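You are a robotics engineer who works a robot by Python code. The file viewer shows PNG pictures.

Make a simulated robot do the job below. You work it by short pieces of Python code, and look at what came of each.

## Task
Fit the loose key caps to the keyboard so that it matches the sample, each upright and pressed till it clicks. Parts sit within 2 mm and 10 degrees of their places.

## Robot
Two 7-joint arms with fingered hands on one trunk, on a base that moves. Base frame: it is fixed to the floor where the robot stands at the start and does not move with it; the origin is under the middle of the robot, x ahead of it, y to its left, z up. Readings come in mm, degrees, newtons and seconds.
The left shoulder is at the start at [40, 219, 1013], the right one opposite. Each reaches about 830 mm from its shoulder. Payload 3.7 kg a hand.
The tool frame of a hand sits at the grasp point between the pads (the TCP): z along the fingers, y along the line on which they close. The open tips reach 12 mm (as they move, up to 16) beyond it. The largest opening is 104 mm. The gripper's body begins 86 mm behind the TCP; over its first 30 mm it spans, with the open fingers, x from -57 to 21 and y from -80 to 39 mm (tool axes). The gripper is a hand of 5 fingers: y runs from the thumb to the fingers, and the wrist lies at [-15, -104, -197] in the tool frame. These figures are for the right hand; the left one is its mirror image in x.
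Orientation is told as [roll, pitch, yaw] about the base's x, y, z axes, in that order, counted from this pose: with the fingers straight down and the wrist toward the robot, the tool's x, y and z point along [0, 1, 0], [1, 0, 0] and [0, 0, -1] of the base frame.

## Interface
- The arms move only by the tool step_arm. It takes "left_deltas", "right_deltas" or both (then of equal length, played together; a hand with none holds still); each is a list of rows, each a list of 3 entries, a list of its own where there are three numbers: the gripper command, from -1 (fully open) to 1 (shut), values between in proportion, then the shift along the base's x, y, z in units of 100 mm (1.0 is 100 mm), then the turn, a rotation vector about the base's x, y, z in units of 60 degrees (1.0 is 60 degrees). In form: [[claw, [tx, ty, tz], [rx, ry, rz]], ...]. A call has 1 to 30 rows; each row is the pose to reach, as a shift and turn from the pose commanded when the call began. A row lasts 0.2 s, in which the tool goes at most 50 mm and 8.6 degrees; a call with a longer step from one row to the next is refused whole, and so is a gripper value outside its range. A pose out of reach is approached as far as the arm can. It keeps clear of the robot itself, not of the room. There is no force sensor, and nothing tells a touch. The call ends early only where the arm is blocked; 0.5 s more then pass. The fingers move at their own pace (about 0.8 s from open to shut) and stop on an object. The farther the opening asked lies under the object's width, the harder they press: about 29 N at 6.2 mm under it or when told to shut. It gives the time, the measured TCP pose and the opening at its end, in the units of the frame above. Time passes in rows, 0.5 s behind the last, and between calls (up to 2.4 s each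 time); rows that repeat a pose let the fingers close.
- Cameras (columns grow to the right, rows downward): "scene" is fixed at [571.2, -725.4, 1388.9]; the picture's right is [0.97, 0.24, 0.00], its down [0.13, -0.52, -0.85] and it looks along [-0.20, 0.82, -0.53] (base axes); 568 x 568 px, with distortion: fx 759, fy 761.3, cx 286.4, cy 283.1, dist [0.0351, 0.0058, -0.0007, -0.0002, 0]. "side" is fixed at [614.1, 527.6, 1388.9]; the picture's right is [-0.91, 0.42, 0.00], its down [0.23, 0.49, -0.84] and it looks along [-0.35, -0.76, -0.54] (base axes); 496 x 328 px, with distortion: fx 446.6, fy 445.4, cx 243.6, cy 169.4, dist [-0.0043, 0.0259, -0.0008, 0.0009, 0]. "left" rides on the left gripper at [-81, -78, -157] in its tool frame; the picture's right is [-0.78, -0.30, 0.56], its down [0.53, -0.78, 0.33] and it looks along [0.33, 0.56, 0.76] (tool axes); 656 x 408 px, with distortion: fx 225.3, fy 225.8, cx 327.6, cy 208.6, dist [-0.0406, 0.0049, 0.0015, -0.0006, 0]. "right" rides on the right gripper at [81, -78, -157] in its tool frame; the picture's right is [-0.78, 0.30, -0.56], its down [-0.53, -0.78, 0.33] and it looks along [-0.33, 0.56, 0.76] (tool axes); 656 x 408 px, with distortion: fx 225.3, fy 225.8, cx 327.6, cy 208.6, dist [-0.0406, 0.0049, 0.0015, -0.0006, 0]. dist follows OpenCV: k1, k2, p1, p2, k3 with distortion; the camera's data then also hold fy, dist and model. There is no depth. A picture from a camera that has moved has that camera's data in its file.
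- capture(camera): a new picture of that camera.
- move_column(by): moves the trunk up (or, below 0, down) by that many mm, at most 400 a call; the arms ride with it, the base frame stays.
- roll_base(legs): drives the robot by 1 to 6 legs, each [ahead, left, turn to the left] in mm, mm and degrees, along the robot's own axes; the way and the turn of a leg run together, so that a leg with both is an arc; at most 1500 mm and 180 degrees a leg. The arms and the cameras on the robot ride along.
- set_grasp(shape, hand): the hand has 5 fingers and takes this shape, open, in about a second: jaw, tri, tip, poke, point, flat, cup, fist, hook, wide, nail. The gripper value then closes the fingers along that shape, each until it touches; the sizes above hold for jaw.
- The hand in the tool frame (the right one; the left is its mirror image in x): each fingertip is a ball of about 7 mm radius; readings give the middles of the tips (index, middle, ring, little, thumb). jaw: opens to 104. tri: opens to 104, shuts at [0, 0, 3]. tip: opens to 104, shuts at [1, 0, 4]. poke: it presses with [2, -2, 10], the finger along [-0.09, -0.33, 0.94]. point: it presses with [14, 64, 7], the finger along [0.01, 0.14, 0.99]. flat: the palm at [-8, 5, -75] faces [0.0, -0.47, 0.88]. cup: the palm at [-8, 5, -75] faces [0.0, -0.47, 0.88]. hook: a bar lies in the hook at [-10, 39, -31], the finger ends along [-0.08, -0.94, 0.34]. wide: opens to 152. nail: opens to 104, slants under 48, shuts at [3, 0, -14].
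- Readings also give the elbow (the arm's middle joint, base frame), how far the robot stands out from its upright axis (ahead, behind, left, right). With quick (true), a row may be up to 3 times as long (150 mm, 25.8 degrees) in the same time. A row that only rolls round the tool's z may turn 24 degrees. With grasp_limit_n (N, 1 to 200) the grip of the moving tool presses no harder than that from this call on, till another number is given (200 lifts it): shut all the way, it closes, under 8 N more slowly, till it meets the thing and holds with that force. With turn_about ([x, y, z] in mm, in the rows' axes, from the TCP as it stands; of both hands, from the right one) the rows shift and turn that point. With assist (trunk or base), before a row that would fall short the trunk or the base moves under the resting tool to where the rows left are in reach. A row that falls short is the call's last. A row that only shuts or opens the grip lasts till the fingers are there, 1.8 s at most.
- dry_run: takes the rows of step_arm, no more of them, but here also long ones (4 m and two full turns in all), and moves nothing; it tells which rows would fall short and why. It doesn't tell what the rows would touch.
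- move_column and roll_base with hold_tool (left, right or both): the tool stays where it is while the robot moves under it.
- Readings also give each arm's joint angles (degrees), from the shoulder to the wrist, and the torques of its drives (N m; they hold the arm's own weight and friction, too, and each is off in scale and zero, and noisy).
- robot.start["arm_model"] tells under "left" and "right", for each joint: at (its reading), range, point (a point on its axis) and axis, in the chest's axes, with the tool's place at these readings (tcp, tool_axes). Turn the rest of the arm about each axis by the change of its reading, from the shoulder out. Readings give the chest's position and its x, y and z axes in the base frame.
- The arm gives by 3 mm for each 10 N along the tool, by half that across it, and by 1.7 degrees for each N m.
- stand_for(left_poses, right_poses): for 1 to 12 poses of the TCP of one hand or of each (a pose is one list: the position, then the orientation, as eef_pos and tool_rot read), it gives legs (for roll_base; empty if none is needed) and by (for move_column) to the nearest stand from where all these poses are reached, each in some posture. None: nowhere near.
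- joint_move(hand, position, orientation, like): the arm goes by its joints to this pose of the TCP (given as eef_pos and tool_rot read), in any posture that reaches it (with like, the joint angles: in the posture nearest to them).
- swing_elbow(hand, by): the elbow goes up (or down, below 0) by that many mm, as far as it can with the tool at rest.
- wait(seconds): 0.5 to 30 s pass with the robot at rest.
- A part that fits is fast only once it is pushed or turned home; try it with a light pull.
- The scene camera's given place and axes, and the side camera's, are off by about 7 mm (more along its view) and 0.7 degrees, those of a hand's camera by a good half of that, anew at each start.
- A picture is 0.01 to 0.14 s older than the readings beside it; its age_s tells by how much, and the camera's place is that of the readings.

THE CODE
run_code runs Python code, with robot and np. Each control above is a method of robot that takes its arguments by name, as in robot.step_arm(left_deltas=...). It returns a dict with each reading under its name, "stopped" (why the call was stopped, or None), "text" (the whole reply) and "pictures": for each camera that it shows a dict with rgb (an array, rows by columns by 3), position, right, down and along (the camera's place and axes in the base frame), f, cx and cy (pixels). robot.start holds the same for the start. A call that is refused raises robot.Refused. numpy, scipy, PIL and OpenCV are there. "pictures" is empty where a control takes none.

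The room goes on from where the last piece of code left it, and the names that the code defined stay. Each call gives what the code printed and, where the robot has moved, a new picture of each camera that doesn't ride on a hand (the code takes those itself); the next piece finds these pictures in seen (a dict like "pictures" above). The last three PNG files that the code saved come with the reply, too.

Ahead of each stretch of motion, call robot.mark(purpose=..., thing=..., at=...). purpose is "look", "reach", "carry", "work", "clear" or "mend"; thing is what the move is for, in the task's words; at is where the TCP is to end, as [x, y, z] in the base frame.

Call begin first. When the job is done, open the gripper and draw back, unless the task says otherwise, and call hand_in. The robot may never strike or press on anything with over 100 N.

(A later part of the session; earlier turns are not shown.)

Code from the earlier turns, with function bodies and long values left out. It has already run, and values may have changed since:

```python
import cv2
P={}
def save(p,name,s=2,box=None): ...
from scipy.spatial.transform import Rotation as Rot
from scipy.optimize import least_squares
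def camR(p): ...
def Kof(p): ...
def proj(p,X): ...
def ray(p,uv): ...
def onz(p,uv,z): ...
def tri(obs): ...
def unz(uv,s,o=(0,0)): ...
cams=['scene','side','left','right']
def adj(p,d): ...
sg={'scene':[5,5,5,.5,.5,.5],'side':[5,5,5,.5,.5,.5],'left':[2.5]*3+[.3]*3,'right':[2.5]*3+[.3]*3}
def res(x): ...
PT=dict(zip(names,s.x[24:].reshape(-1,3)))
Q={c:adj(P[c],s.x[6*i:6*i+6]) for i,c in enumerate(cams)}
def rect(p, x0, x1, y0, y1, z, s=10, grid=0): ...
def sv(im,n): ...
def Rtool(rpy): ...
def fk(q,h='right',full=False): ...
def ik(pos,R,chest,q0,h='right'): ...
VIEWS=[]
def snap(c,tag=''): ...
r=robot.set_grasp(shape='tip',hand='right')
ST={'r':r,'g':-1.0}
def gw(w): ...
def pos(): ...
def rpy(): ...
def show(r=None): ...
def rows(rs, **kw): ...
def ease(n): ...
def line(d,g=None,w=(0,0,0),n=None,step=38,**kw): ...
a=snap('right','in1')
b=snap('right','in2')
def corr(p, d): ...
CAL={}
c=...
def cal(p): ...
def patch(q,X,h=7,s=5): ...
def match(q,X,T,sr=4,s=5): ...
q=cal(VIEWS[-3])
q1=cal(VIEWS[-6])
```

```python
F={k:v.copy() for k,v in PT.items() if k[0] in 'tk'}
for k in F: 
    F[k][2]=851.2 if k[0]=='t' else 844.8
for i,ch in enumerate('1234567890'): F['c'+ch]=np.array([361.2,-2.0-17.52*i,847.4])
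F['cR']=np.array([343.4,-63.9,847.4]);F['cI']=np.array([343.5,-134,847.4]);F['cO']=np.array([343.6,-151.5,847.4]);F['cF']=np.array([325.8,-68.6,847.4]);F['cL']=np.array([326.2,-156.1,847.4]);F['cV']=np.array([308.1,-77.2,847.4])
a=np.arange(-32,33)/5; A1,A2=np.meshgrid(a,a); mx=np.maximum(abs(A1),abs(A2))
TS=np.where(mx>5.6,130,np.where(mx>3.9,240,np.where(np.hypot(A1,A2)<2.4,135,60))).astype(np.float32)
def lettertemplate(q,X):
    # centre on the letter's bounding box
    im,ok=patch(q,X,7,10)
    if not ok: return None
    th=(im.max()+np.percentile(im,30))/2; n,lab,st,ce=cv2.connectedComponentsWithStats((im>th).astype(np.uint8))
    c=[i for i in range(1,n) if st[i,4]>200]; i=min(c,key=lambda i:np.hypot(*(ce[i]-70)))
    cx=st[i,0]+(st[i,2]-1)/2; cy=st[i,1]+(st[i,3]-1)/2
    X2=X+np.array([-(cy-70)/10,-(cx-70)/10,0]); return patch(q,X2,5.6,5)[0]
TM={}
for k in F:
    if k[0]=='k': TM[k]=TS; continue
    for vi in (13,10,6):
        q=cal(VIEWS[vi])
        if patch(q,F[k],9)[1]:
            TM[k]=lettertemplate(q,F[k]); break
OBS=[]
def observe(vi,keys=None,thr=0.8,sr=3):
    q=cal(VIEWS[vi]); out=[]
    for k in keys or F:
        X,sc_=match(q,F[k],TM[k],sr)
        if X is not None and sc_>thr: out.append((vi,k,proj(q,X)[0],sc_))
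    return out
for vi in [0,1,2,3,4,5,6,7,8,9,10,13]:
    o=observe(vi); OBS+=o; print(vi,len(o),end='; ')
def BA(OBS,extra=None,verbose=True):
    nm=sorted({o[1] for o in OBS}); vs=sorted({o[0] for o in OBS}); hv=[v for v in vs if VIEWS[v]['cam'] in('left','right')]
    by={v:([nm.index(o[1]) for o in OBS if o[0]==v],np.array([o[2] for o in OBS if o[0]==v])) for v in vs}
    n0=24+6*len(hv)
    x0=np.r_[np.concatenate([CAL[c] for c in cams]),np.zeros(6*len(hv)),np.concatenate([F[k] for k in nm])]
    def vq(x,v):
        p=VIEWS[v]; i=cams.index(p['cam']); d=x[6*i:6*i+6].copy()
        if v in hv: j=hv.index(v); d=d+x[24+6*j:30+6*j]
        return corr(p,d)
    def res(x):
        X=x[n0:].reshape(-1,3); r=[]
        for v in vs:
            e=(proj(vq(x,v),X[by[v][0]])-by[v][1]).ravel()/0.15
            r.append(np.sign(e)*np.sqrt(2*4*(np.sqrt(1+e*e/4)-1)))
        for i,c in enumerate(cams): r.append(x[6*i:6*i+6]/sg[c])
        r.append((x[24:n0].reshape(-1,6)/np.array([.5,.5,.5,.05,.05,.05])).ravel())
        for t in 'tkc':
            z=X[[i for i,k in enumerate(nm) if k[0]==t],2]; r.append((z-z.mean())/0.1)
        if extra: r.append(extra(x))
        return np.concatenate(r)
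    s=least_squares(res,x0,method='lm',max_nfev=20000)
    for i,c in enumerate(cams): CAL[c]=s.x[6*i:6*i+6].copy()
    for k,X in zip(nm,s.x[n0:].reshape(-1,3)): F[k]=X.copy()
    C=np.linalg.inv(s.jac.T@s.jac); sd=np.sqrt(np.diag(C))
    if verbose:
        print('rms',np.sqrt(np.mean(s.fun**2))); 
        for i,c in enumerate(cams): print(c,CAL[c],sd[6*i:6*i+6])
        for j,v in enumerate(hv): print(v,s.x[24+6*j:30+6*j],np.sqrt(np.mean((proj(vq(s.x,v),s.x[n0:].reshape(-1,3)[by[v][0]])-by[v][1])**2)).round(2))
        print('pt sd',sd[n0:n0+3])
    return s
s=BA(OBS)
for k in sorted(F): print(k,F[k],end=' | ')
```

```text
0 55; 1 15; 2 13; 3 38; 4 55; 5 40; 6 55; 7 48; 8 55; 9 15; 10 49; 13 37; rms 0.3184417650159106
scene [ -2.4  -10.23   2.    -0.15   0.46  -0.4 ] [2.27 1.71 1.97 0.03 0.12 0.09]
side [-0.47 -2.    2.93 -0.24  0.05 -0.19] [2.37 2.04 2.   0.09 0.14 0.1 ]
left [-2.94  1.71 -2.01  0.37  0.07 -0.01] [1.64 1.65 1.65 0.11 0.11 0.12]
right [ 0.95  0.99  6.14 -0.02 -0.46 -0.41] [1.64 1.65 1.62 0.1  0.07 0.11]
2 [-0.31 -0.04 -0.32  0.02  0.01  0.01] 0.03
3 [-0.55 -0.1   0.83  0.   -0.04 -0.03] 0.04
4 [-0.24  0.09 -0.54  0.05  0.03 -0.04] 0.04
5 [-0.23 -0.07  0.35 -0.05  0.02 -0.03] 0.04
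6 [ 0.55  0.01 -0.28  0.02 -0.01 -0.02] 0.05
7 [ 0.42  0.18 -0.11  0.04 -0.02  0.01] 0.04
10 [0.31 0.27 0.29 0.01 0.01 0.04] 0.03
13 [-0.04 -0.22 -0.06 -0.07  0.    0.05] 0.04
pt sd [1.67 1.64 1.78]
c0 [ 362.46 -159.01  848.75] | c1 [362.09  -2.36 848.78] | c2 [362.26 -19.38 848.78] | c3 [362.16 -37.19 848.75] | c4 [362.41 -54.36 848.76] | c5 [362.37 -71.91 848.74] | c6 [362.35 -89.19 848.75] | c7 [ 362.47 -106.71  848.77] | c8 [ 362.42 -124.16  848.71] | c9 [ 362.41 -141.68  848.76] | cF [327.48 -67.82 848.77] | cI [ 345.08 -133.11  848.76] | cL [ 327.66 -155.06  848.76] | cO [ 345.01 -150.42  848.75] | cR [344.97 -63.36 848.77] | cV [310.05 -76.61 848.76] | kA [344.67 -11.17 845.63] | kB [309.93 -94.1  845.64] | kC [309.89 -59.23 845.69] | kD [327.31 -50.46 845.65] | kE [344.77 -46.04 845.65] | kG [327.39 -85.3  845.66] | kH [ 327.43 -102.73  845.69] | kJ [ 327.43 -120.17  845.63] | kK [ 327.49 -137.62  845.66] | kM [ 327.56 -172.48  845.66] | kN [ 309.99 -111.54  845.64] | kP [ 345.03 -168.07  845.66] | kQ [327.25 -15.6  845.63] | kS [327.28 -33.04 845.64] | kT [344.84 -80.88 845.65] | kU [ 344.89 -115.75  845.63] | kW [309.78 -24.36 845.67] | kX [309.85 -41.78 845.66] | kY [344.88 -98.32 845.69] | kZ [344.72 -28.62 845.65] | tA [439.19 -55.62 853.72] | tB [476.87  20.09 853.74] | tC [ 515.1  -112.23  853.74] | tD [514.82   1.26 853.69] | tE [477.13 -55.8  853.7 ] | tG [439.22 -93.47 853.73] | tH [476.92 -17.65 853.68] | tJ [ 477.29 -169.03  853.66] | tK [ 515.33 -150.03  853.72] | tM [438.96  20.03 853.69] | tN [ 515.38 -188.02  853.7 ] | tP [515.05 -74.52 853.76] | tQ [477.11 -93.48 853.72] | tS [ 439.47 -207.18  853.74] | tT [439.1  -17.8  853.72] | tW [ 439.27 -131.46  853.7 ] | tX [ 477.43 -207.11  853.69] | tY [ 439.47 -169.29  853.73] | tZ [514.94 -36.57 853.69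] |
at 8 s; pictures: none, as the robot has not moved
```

```python
def tips(rd,h='right'):
    return np.array(rd[h+'_eef_pos'])+np.array(rd[h+'_fingertips'])@Rtool(rd[h+'_tool_rot']).T
def circ(q,X,R=7,n=60):
    d=X-q['position']; L=np.linalg.norm(d); d/=L; u=np.cross(d,camR(q)[1]); u/=np.linalg.norm(u); v=np.cross(d,u)
    a=np.linspace(0,2*np.pi,n,endpoint=False); rr=R/np.sqrt(1-(R/L)**2)
    return proj(q,X+rr*(np.outer(np.cos(a),u)+np.outer(np.sin(a),v)))
def crop(q,c,h,s,pts=[],gain=1.0,gam=1.0):
    M=np.array([[s,0,(h-c[0])*s],[0,s,(h-c[1])*s]],float)
    im=cv2.warpAffine(np.ascontiguousarray(q['rgb']),M,(int(2*h*s),int(2*h*s)),flags=cv2.INTER_CUBIC)
    im=np.clip(255*(im/255.*gain)**gam,0,255).astype(np.uint8)
    for p in pts:
        for u in p: cv2.circle(im,(int(round((u[0]-c[0]+h)*s)),int(round((u[1]-c[1]+h)*s))),1,(255,0,0),-1)
    return im
T=[]
for vi,h,f in [(6,'right',0),(6,'right',4),(10,'right',0),(10,'right',4),(13,'right',0),(13,'right',4),(0,'right',4),(8,'right',0),(8,'right',4),(14,'right',4),(15,'right',0),(15,'right',4)]:
    q=cal(VIEWS[vi]); X=tips(q['rd'],h)[f]; c=proj(q,X)[0]; T.append(crop(q,c,16,10,[circ(q,X,n=30)],gam=0.7))
sv(np.vstack([np.hstack(T[i:i+4]) for i in (0,4,8)]),'a.png')
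```

```text
Traceback (most recent call last):
  File "code12", line 17, in <module>
    q=cal(VIEWS[vi]); X=tips(q['rd'],h)[f]; c=proj(q,X)[0]; T.append(crop(q,c,16,10,[circ(q,X,n=30)],gam=0.7))
                        ~~~~^^^^^^^^^^^
  File "code12", line 3, in tips
    return np.array(rd[h+'_eef_pos'])+np.array(rd[h+'_fingertips'])@Rtool(rd[h+'_tool_rot']).T
                    ~~^^^^^^^^^^^^^^
KeyError: 'right_eef_pos'
at 8 s; pictures: none, as the robot has not moved
```

```python
print(VIEWS[6]['rd'])
def mkrd(p,rot,i,t): return {'right_eef_pos':p,'right_tool_rot':rot,'right_fingertips':[i,i,i,i,t]}
for vi in (6,7,8,9): VIEWS[vi]['rd']=mkrd([380.5,-280.3,1185.1],[.1,.1,0],[0.9,58.5,2.7],[0.2,-58.7,2.2])
for vi in (10,11,12): VIEWS[vi]['rd']=mkrd([413.9,-236.3,1001.2],[.1,.1,0],[0.1,31.9,3.9],[0.8,-33.4,3.3])
for vi in (13,14,15): VIEWS[vi]['rd']={k:v for k,v in ST['r'].items() if k not in('pictures','text')}
def snap(c,tag=''):
    r=robot.capture(camera=c); p=dict(r['pictures'][c]); p['cam']=c; p['tag']=tag; p['rd']={k:v for k,v in ST['r'].items() if k not in('pictures','text')}
    p['vi']=len(VIEWS); VIEWS.append(p); return p
for vi in (3,6,10,13):
    v=VIEWS[vi]; R=Rtool(v['rd']['right_tool_rot']); print((v['position']-v['rd']['right_eef_pos'])@R, (camR(v)@R).round(4).ravel()*100)
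T=[]
for vi,h,f in [(6,'right',0),(6,'right',4),(10,'right',0),(10,'right',4),(13,'right',0),(13,'right',4),(0,'right',4),(8,'right',0),(8,'right',4),(14,'right',4),(15,'right',0),(15,'right',4)]:
    q=cal(VIEWS[vi]); X=tips(q['rd'],h)[f]; c=proj(q,X)[0]; T.append(crop(q,c,16,10,[circ(q,X,n=30)],gam=0.7))
sv(np.vstack([np.hstack(T[i:i+4]) for i in (0,4,8)]),'a.png')
```

```text
{'stopped': None, 'taken': ''}
[  81.    -77.68 -158.26] [-77.69  29.75 -55.5  -53.5  -77.66  33.26 -33.21  55.53  76.25]
[  81.47  -78.97 -155.72] [-77.52  29.59 -55.81 -53.56 -77.64  33.22 -33.5   55.64  76.03]
[  82.17  -78.28 -157.42] [-77.64  29.48 -55.71 -53.44 -77.64  33.4  -33.41  55.7   76.04]
[  81.17  -76.47 -156.63] [-77.66  29.67 -55.58 -53.41 -77.8   33.09 -33.42  55.38  76.26]
at 8 s; pictures: a.png
```

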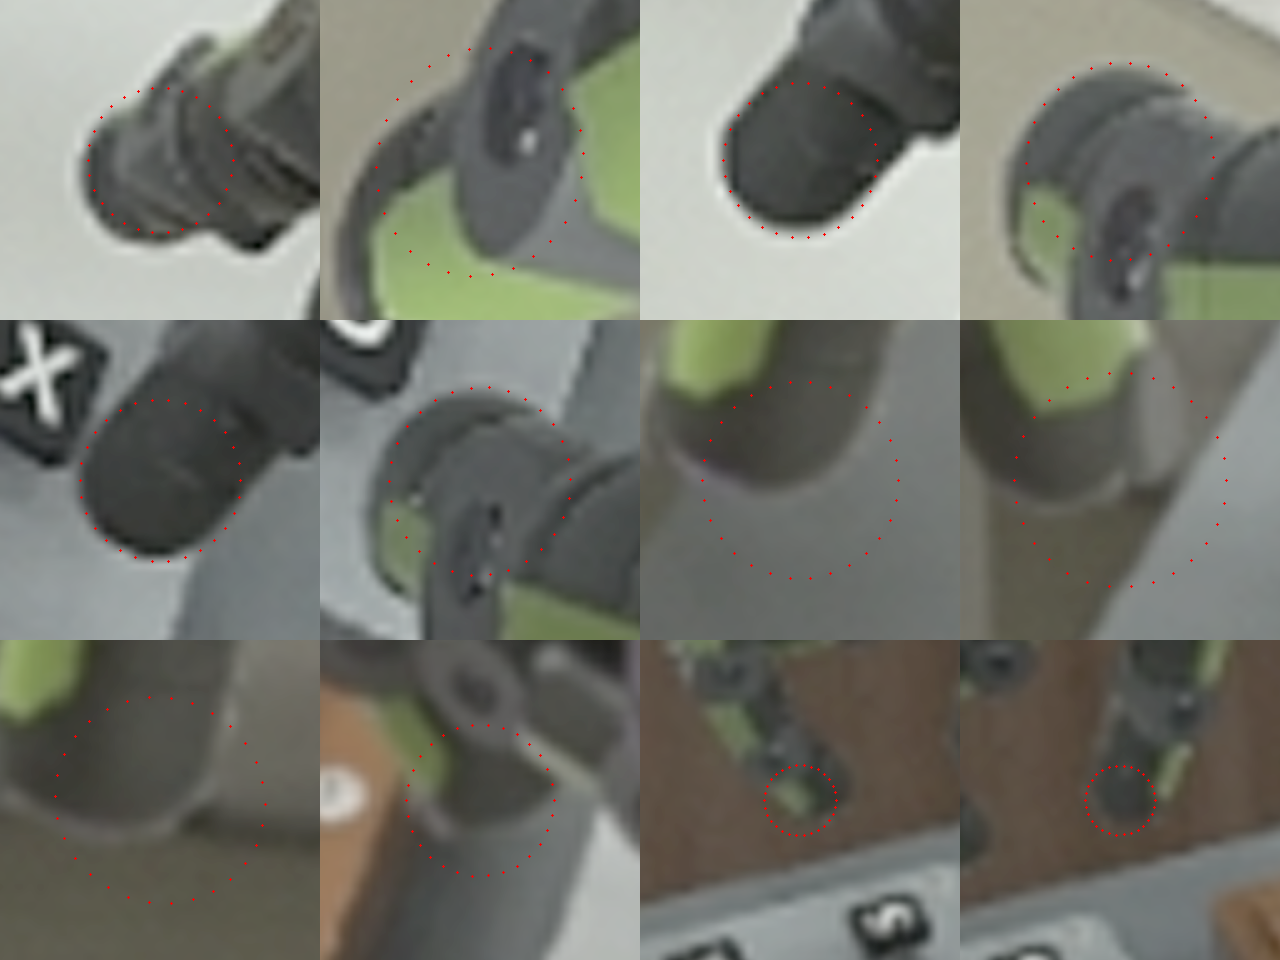

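```python
T=[]
for vi,c,h,s_ in [(8,(258,180),20,16),(8,(92,168),20,16),(14,(275,440),20,16),(15,(171,178),20,16)]:
    q=cal(VIEWS[vi]); im=crop(q,c,h,s_,gam=0.7)
    for k in range(-15,16,5):
        cv2.putText(im,str(c[0]+k),(int((k+h)*s_)-12,14),0,0.4,(255,255,0),1); cv2.putText(im,str(c[1]+k),(2,int((k+h)*s_)+4),0,0.4,(255,255,0),1)
    T.append(im)
sv(np.vstack([np.hstack(T[:2]),np.hstack(T[2:])]),'a.png')
save(VIEWS[13],'b.png',10,(285,205,375,310))
```

```text
at 8 s; pictures: a.png, b.png
```

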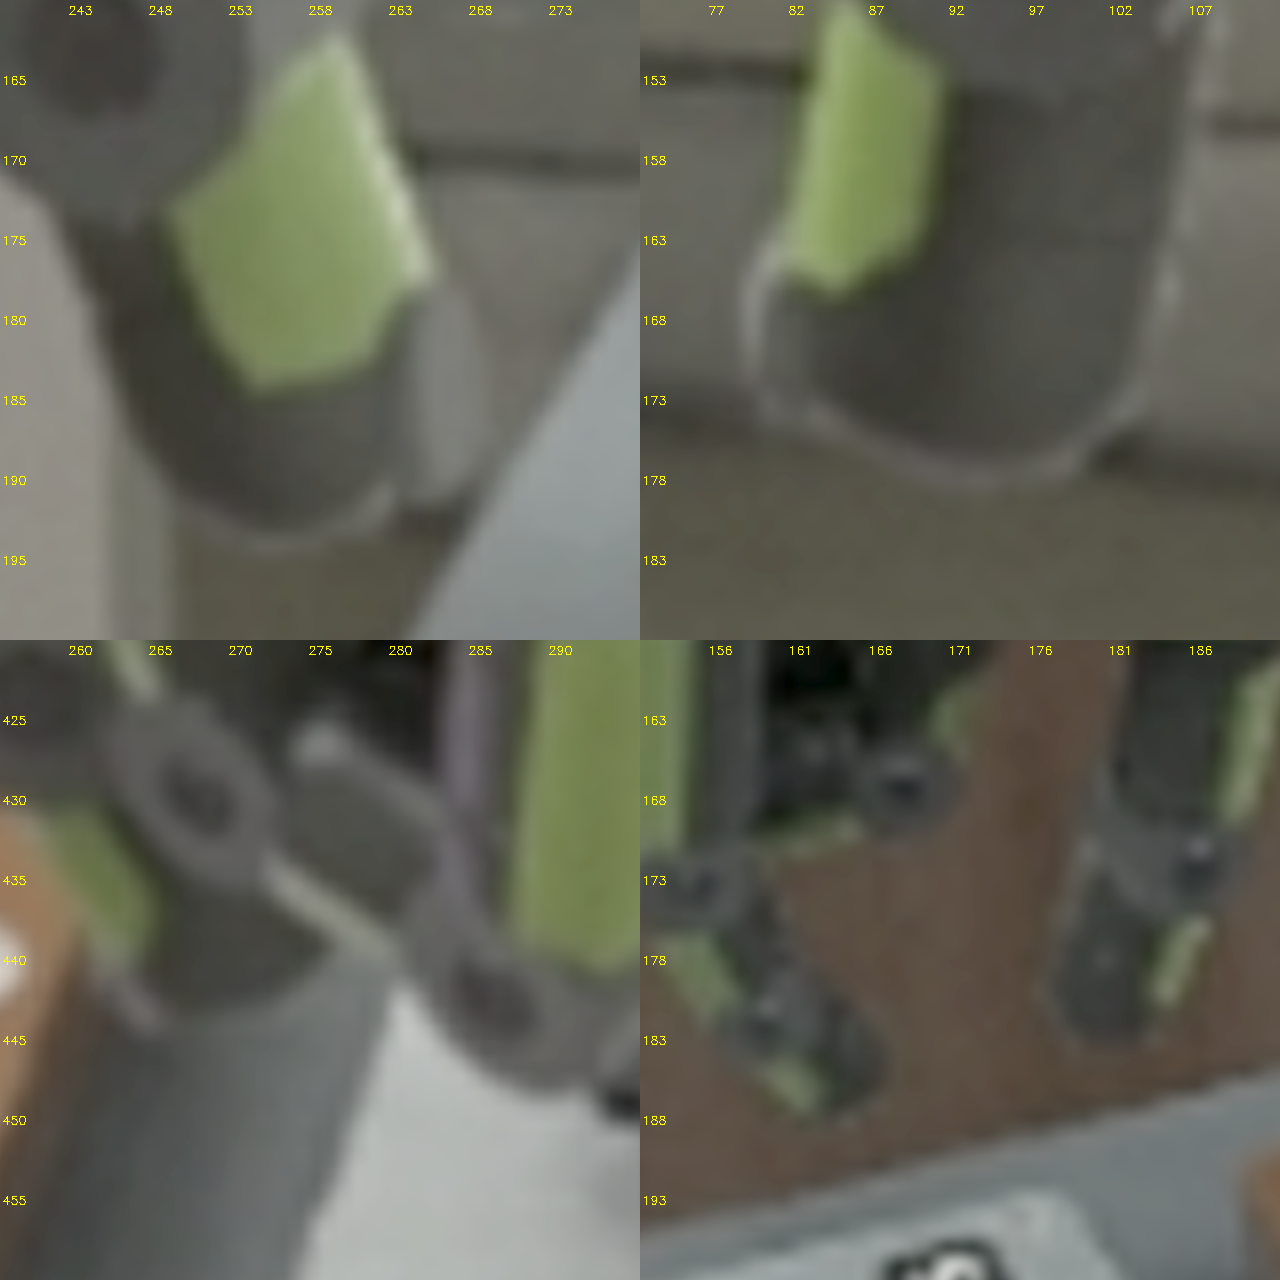

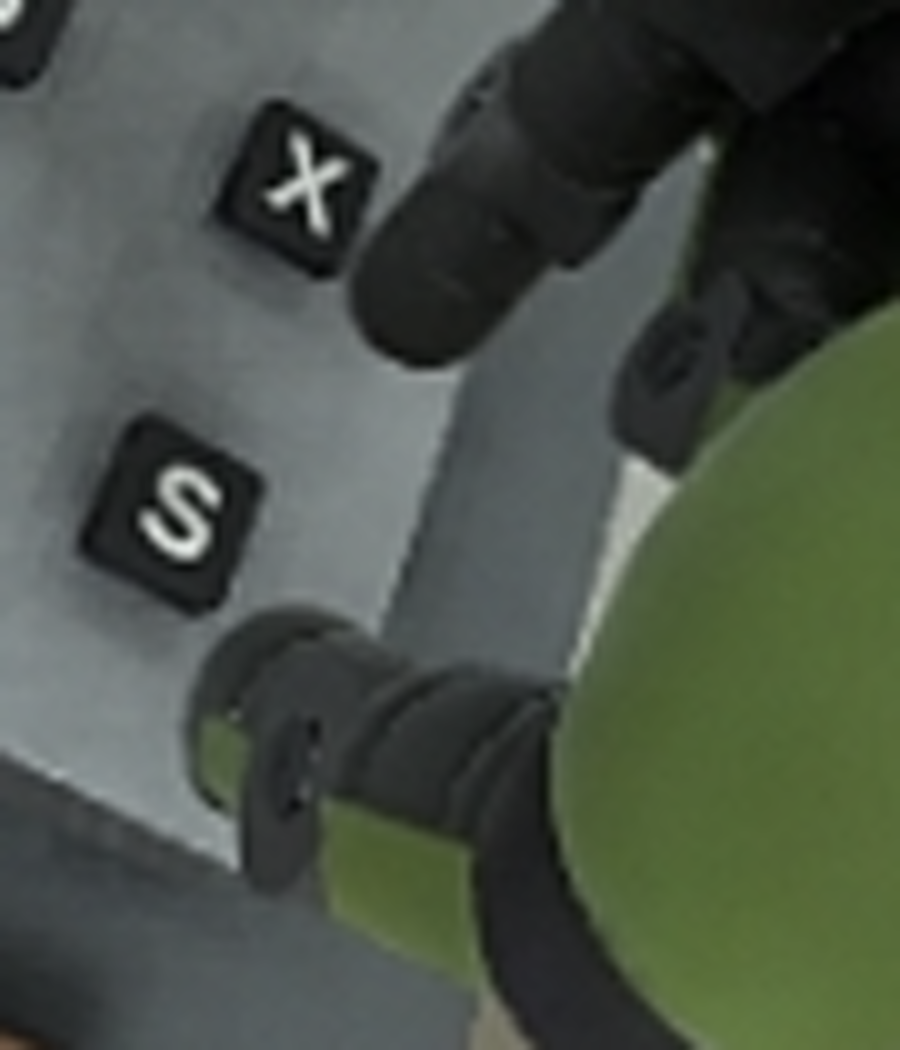

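```python
def pnp(p,keys=None,thr=0.8,sr=3,ret=False):
    q=cal(p)
    for it in range(2):
        ob=[]
        for k in keys or F:
            if TM.get(k) is None: continue
            X,sc_=match(q,F[k],TM[k],sr)
            if X is not None and sc_>thr: ob.append((k,proj(q,X)[0]))
        X=np.array([F[k] for k,u in ob]); U=np.array([u for k,u in ob]); q0=cal(p)
        s=least_squares(lambda d:np.r_[((proj(corr(q0,d),X)-U)/0.08).ravel(),d/np.array([1,1,1,.15,.15,.15])],np.zeros(6),loss='soft_l1',f_scale=2)
        q=corr(q0,s.x)
    q['n']=len(ob); q['rms']=np.sqrt(np.mean((proj(q,X)-U)**2)); q['d']=s.x; q['keys']=[k for k,u in ob]
    return q
def edges(q,c,R,angs):
    g=cv2.cvtColor(np.ascontiguousarray(q['rgb']),cv2.COLOR_RGB2GRAY).astype(np.float32); out=[]
    for a in np.radians(angs):
        rr=np.arange(R-3,R+3,0.1); uv=(np.array(c)+np.outer(rr,[np.cos(a),np.sin(a)])).astype(np.float32)
        v=cv2.remap(g,uv[None,:,0],uv[None,:,1],cv2.INTER_CUBIC)[0]; dv=np.convolve(np.gradient(v),np.ones(7),'same'); out.append(uv[dv.argmax()])
    return np.array(out)
q13=pnp(VIEWS[13]); q6=pnp(VIEWS[6]); q10=pnp(VIEWS[10]); qs=cal(VIEWS[8]); qd=cal(VIEWS[15])
ci=proj(q13,tips(q13['rd'])[0])[0]; ct=proj(q13,tips(q13['rd'])[4])[0]
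e13i=edges(q13,(327.3,233.8),7.6,range(60,200,15)); e13t=edges(q13,(313.5,275.5),10.3,range(190,300,15))
c6i=proj(q6,tips(q6['rd'])[0])[0]+[-0.8,1.0]; c6t=proj(q6,tips(q6['rd'])[4])[0]
e6i=edges(q6,c6i,7,range(90,220,15)); e6t=np.array([(440,95),(400,120),(370,155),(348,195)])/10-[48,16]+c6t
E={'i13':[(q13,e13i),(qd,[(166.3,183.6),(166,185.8),(164.1,187.5),(161.9,188)])],
   't13':[(q13,e13t),(qd,[(176.6,179.9),(177.6,182.4),(180.1,183.75),(182.6,183.1)]),(qs,[(275.6,439.7),(273.1,442.2),(270,443.4),(266.9,443.75)])],
   'i6':[(q6,e6i),(qs,[(246.1,186.9),(248.3,190.6),(251.4,192.8),(255.5,193.75),(259.25,193.1),(262.4,191.25)])],
   't6':[(q6,e6t),(qs,[(103.9,169.9),(102.3,173.9),(98.9,176.9),(94.5,177.9),(89.5,177.1)])]}
for k,ob in E.items():
    q=ob[0][0]; X0=tips(q['rd'])[0 if k[0]=='i' else 4]
    def f(x): return np.concatenate([np.linalg.norm(np.cross(ray(qq,e),x[:3]-qq['position']),axis=1)-x[3] for qq,e in ob])
    s=least_squares(f,np.r_[X0,7]); print(k,s.x,'minus reading',s.x[:3]-X0,'res',np.abs(s.fun).max().round(2),'in cam',camR(q)@(s.x[:3]-q['position']), 'from cam',s.x[:3]-q['position'])
print(q13['d'],q6['d'])
```

```text
i13 [ 451.92 -205.08  892.03    6.87] minus reading [-2.37  3.11  5.26] res 0.43 in cam [ -0.19  20.7  189.9 ] from cam [  89.48  -75.09 -151.15]
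t13 [ 415.58 -205.56  891.02    6.93] minus reading [-1.02  2.33  2.59] res 1.23 in cam [-10.84  49.62 170.6 ] from cam [  53.13  -75.57 -152.16]
i6 [ 433.93 -277.78 1186.22    6.53] minus reading [-5.06  1.61  3.92] res 0.3 in cam [ 10.61 -10.37 211.55] from cam [ 129.03  -74.56 -150.89]
t6 [ 317.94 -278.07 1186.88    7.23] minus reading [-3.86  2.03  3.88] res 0.22 in cam [-22.04  79.94 146.51] from cam [  13.04  -74.85 -150.23]
[-0.12 -0.17 -0.11 -0.09 -0.02  0.05] [ 0.95  0.13  0.01  0.02  0.04 -0.04]
at 8 s; pictures: none, as the robot has not moved
```

```python
MT=np.array([71.2,-75.2,-151.3])   # tips' midpoint from the camera, base axes, hand at rest orientation
MC=camR(q13)@MT
def mid(q): return q['position']+MC@camR(q)
ZT=853.72; ZK=848.76
print(mid(q13))
tgt=np.array([F['tS'][0]-0.1,F['tS'][1],ZT+2.3])
line(tgt-mid(q13),n=3); show()
a=snap('right','S0'); b=snap('scene','S0'); c=snap('side','S0')
qa=pnp(a); print(qa['n'],qa['rms'],qa['d'],'mid',mid(qa),'err',mid(qa)-tgt)
def three(X,a,b,c,name='a.png',pts=None):
    T=[]
    for q,h,s_ in [(a,32,8),(cal(b),32,8),(cal(c),16,16)]:
        T.append(crop(q,proj(q,X)[0],h,s_,pts(q) if pts else [],gam=0.7))
    sv(np.hstack(T),name)
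three(tgt,qa,b,c)
```

```text
[ 433.65 -205.19  891.88]
t 8.6 pos [443.3, -210.4, 853.3] rot [0.1, 0.1, 0.0] w 25.7 idx [0.2, 19.5, 3.6] th [0.0, -22.2, 3.7] stop None
27 0.04099654822797648 [-0.92 -0.62  0.45  0.07  0.1   0.11] mid [ 439.63 -207.27  855.67] err [ 0.25 -0.08 -0.35]
at 9 s; pictures: scene, side, a.png
```

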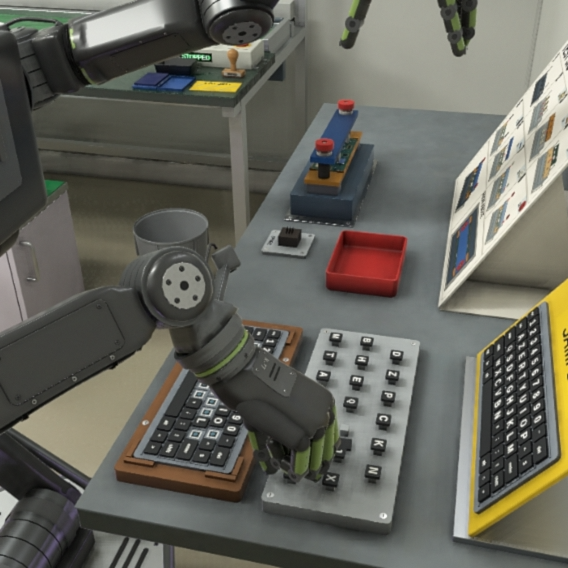

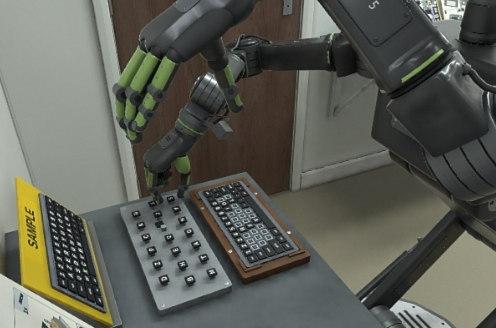

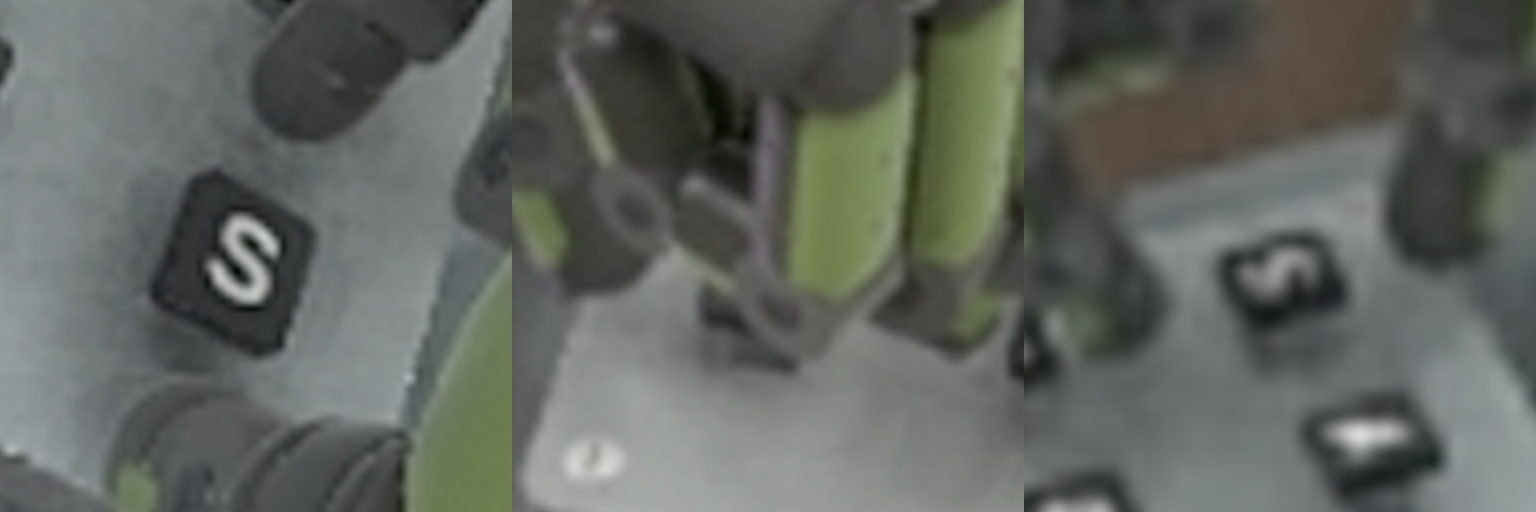

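```python
def balls(q,rd=None,OFF=None):
    rd=rd or q['rd']; f=np.array(rd['right_fingertips']); R=Rtool(rd['right_tool_rot'])
    return mid(q)+(f[[0,4]]-[0,0,3.3])@R.T
B=balls(qa); print(B)
def sq(X,h=7.5,n=8):
    t=np.linspace(-h,h,n); return np.array(X)+np.array([(a,b,0) for a in t for b in t if abs(a)==h or abs(b)==h])
T=[]
for q,h,s_ in [(qa,32,12),(cal(b),32,12),(cal(c),16,24)]:
    T.append(crop(q,proj(q,tgt)[0],h,s_,[circ(q,B[0],6.6,24),circ(q,B[1],7.3,24),proj(q,sq(F['tS']))],gam=0.7))
sv(np.hstack(T[:2]),'a.png'); sv(T[2],'b.png')
```

```text
[[ 459.13 -207.07  855.33]
 [ 417.43 -207.27  855.31]]
at 9 s; pictures: a.png, b.png
```

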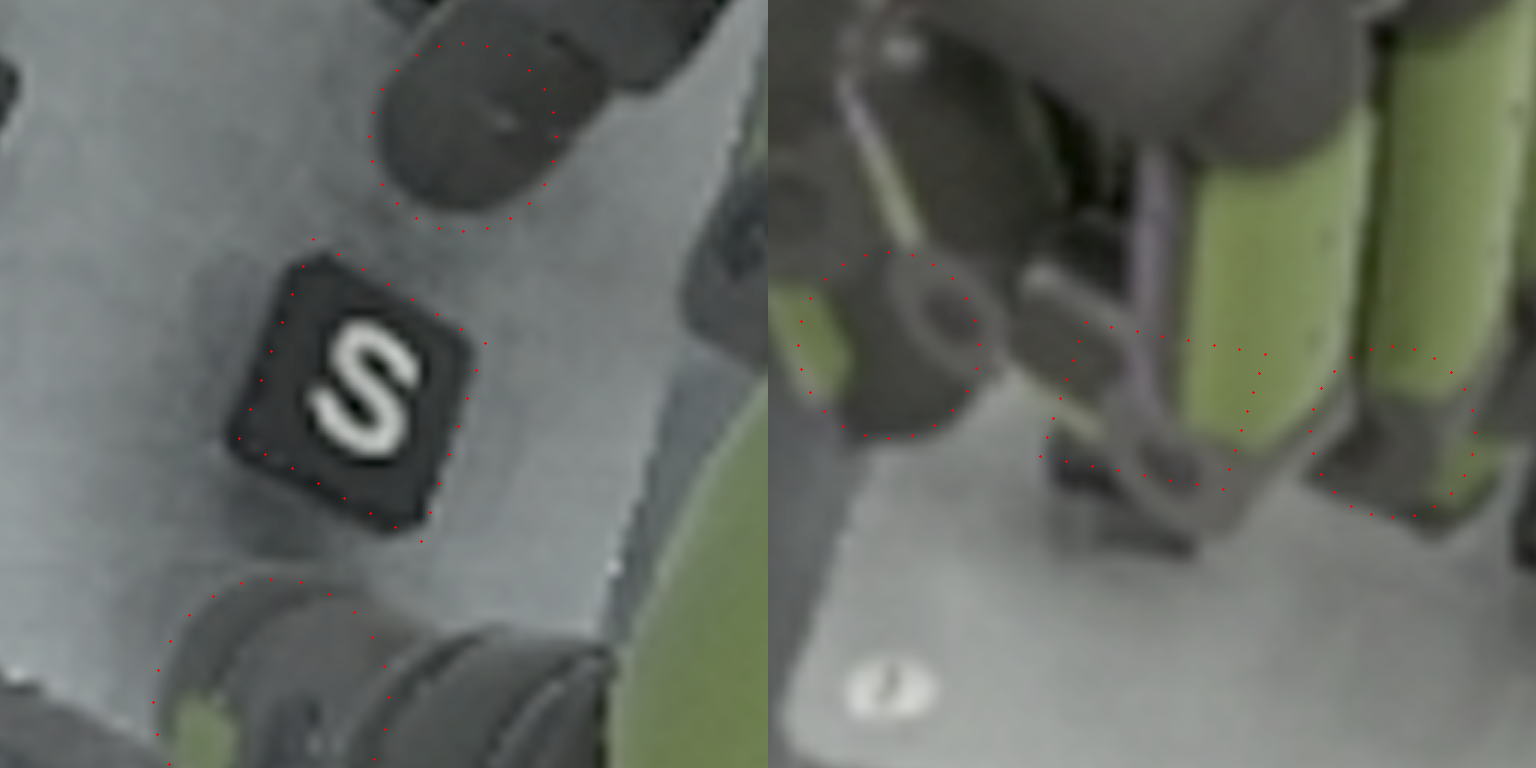

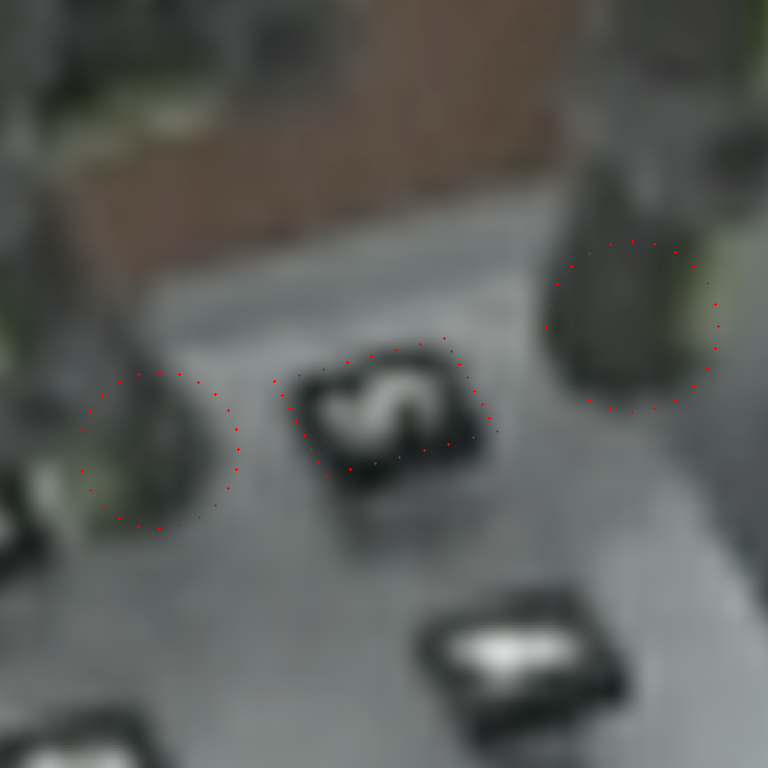

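```python
r=rows([(1,(0,0,0),(0,0,0))],grasp_limit_n=5); show()
a=snap('right','S1'); b=snap('scene','S1'); c=snap('side','S1')
KEYS=[k for k in F if k!='tS']
qa=pnp(a,KEYS); print(qa['n'],qa['rms'],'mid',mid(qa))
X,sc_=match(qa,F['tS'],TM['tS'],4); print(X-F['tS'],sc_)
B=balls(qa); print(B)
T=[]
for q,h,s_ in [(qa,32,12),(cal(c),16,24)]:
    T.append(crop(q,proj(q,tgt)[0],h,s_,[circ(q,B[0],6.6,24),circ(q,B[1],7.3,24),proj(q,sq(F['tS']))],gam=0.7))
sv(np.hstack(T[:2]),'a.png')
```

```text
t 10.1 pos [442.6, -211.0, 855.8] rot [0.1, 0.1, 0.0] w 7.7 idx [0.4, 12.2, 4.2] th [-0.4, -11.1, 3.2] stop None
26 0.040479697550096984 mid [ 440.18 -207.03  857.35]
[1.57 0.43 0.  ] 0.7838963
[[ 452.38 -206.63  856.43]
 [ 429.08 -207.43  857.47]]
at 10 s; pictures: scene, side, a.png
```

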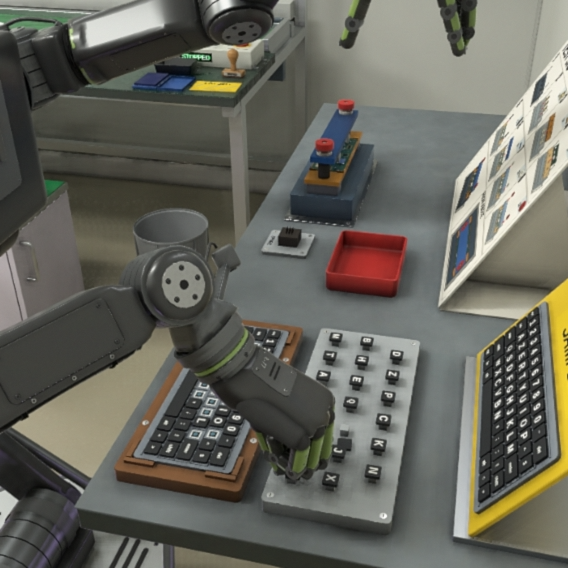

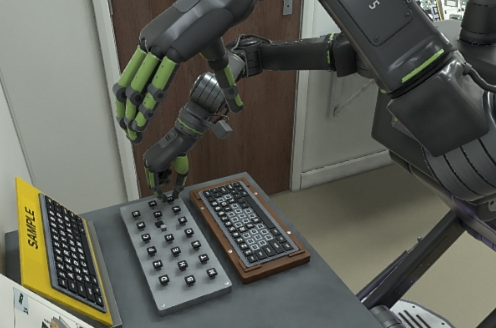

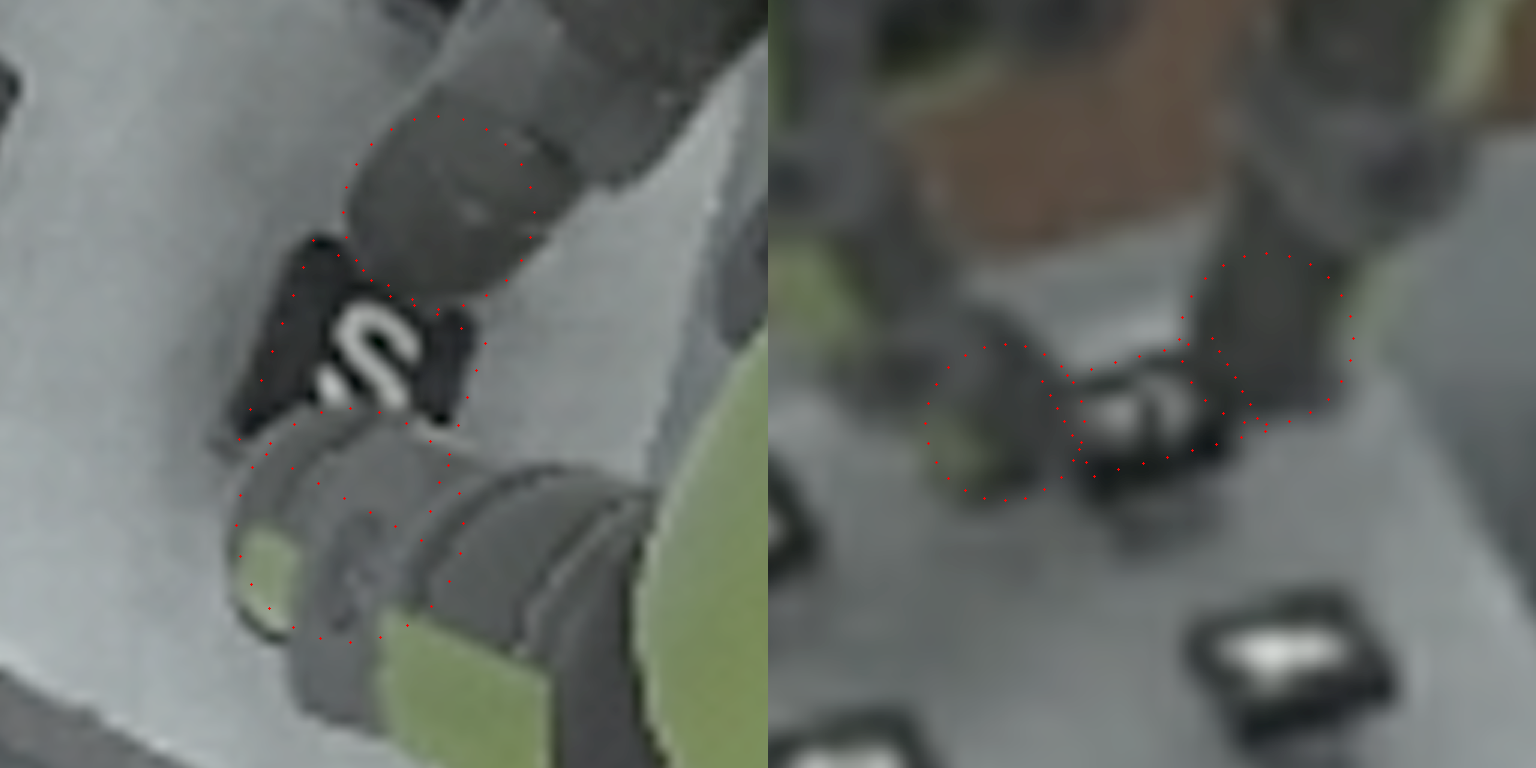

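```python
robot.mark(purpose='carry',thing='key cap S',at=[331,-36,853])
r=rows([(1,(0,0,2.5),(0,0,0)),(1,(0,0,5),(0,0,0))]); show()
a=snap('right','S2'); b=snap('scene','S2'); c=snap('side','S2')
q1=qa; qa=pnp(a,KEYS); print(qa['n'],qa['rms'],'mid',mid(qa))
B=balls(qa); print(B)
T=[]
for q,h,s_ in [(qa,32,12),(cal(c),16,24)]:
    T.append(crop(q,proj(q,tgt)[0],h,s_,[circ(q,B[0],6.6,24),circ(q,B[1],7.3,24),proj(q,sq(F['tS']))],gam=0.7))
sv(np.hstack(T[:2]),'a.png')
sv(np.hstack([crop(q,(321,252),24,16,gam=0.7) for q in (q1,qa)]),'b.png')
```

```text
t 11.0 pos [442.6, -211.7, 857.8] rot [0.1, 0.2, 0.0] w 4.2 idx [1.6, 6.8, 2.7] th [-0.5, -6.9, 2.3] stop None
27 0.03567172378716471 mid [ 439.93 -207.    860.72]
[[ 446.73 -205.4   861.3 ]
 [ 433.03 -207.5   861.74]]
at 11 s; pictures: scene, side, a.png, b.png
```

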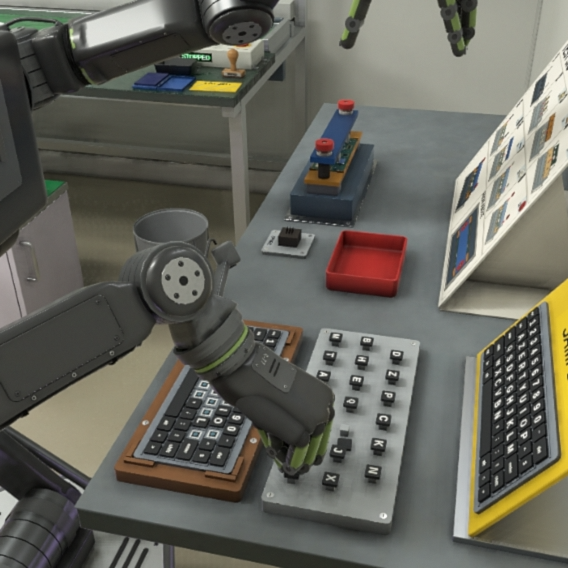

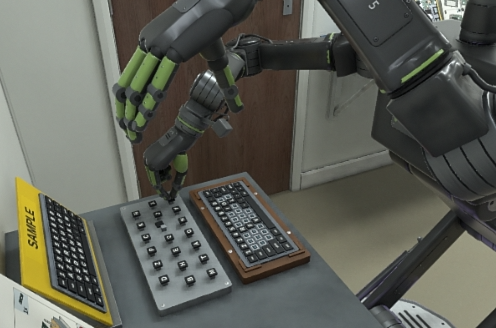

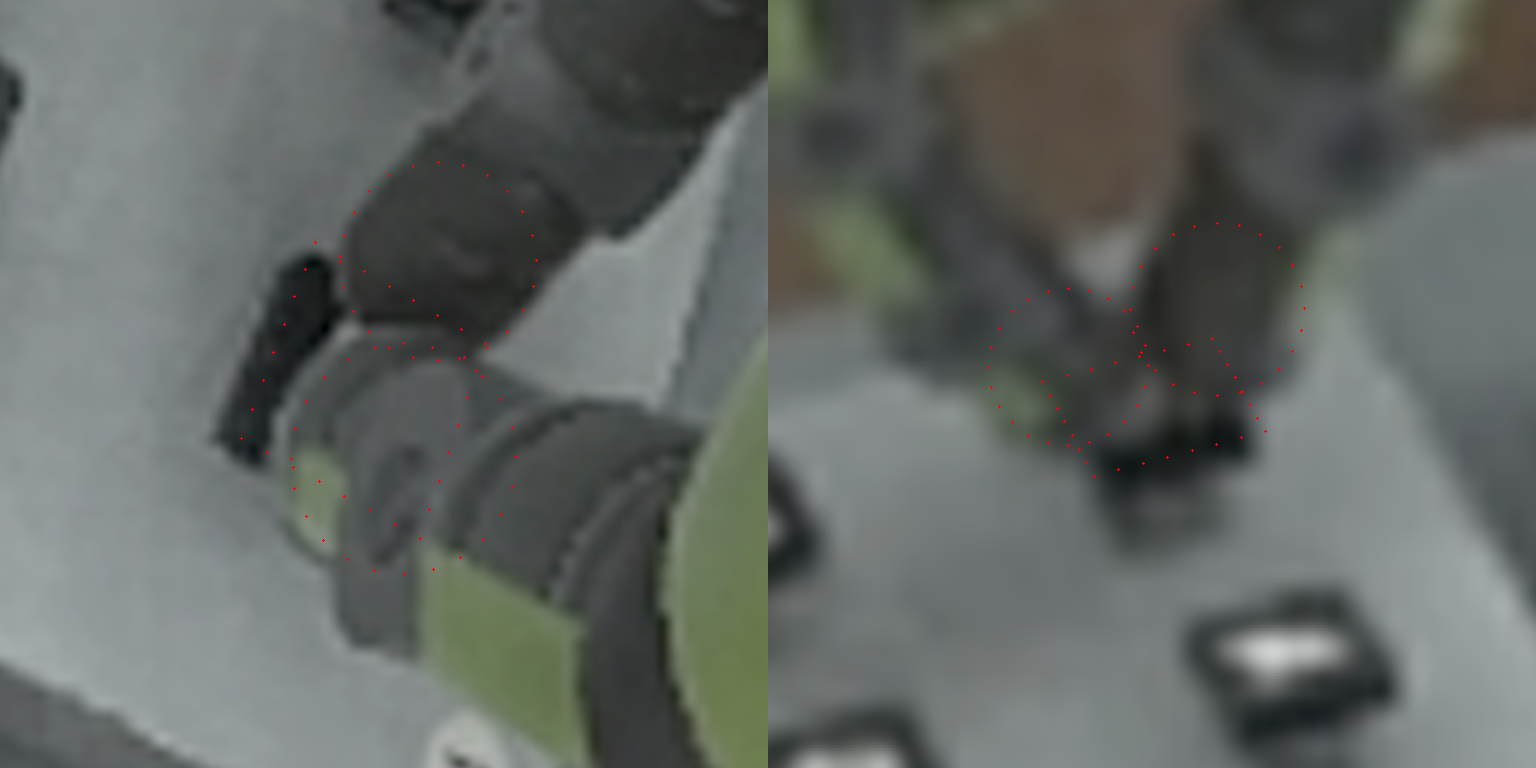

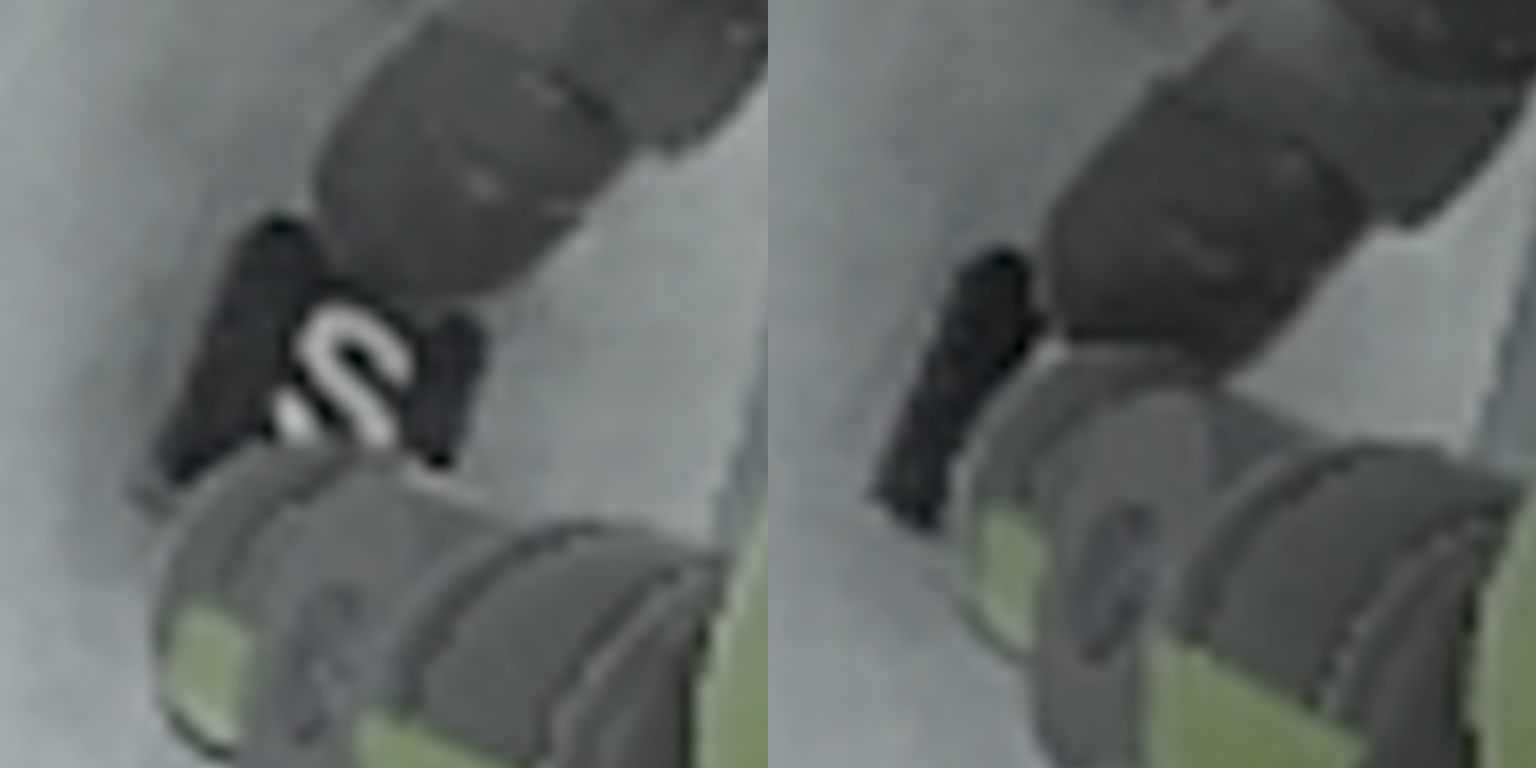

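```python
robot.mark(purpose='mend',thing='key cap S',at=[442.6,-211,875])
r=rows([(gw(10),(0,0,8),(0,0,0)),(gw(25),(0,0,16),(0,0,0))]); show()
r=robot.set_grasp(shape='nail',hand='right'); ST['r']=r; ST['g']=-1; show()
r=rows([(gw(25),(0,0,0),(0,0,0))]); show(); print(r['right_fingertips'])
a=snap('right','N0'); b=snap('scene','N0'); c=snap('side','N0')
qa=pnp(a,KEYS); print(qa['n'],qa['rms'],'mid',mid(qa))
B=balls(qa); print(B); M=B.mean(0)
T=[]
for q,h,s_ in [(qa,40,10),(cal(b),40,10),(cal(c),20,20)]:
    T.append(crop(q,proj(q,M)[0],h,s_,[circ(q,B[0],6.6,24),circ(q,B[1],7.3,24)],gam=0.7))
sv(np.hstack(T[:2]),'a.png'); sv(T[2],'b.png')
X,sc_=match(qa,F['tS'],TM['tS'],4); print(X,F['tS'],sc_)
```

```text
t 12.1 pos [442.7, -210.3, 876.2] rot [0.1, 0.1, 0.0] w 24.7 idx [-0.4, 20.3, 3.8] th [0.2, -20.0, 2.9] stop None
t 13.0 pos [442.7, -210.2, 876.0] rot [0.1, 0.1, 0.0] w 91.9 idx [0.2, 57.6, 1.8] th [0.4, -58.7, 2.1] stop None
t 15.0 pos [442.7, -210.2, 876.0] rot [0.1, 0.1, 0.0] w 25.9 idx [2.3, 19.9, -13.6] th [1.9, -20.5, -15.2] stop None
[[2.3, 19.9, -13.6], [-7.8, -4.3, -46.7], [-25.1, -8.1, -54.9], [-36.5, -8.1, -62.3], [1.9, -20.5, -15.2]]
30 0.032683489652111854 mid [ 439.85 -207.65  877.37]
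[[ 459.78 -205.38  894.24]
 [ 419.38 -205.78  895.91]]
[ 439.53 -208.51  853.74] [ 439.47 -207.18  853.74] 0.9775136
at 15 s; pictures: scene, side, a.png, b.png
```

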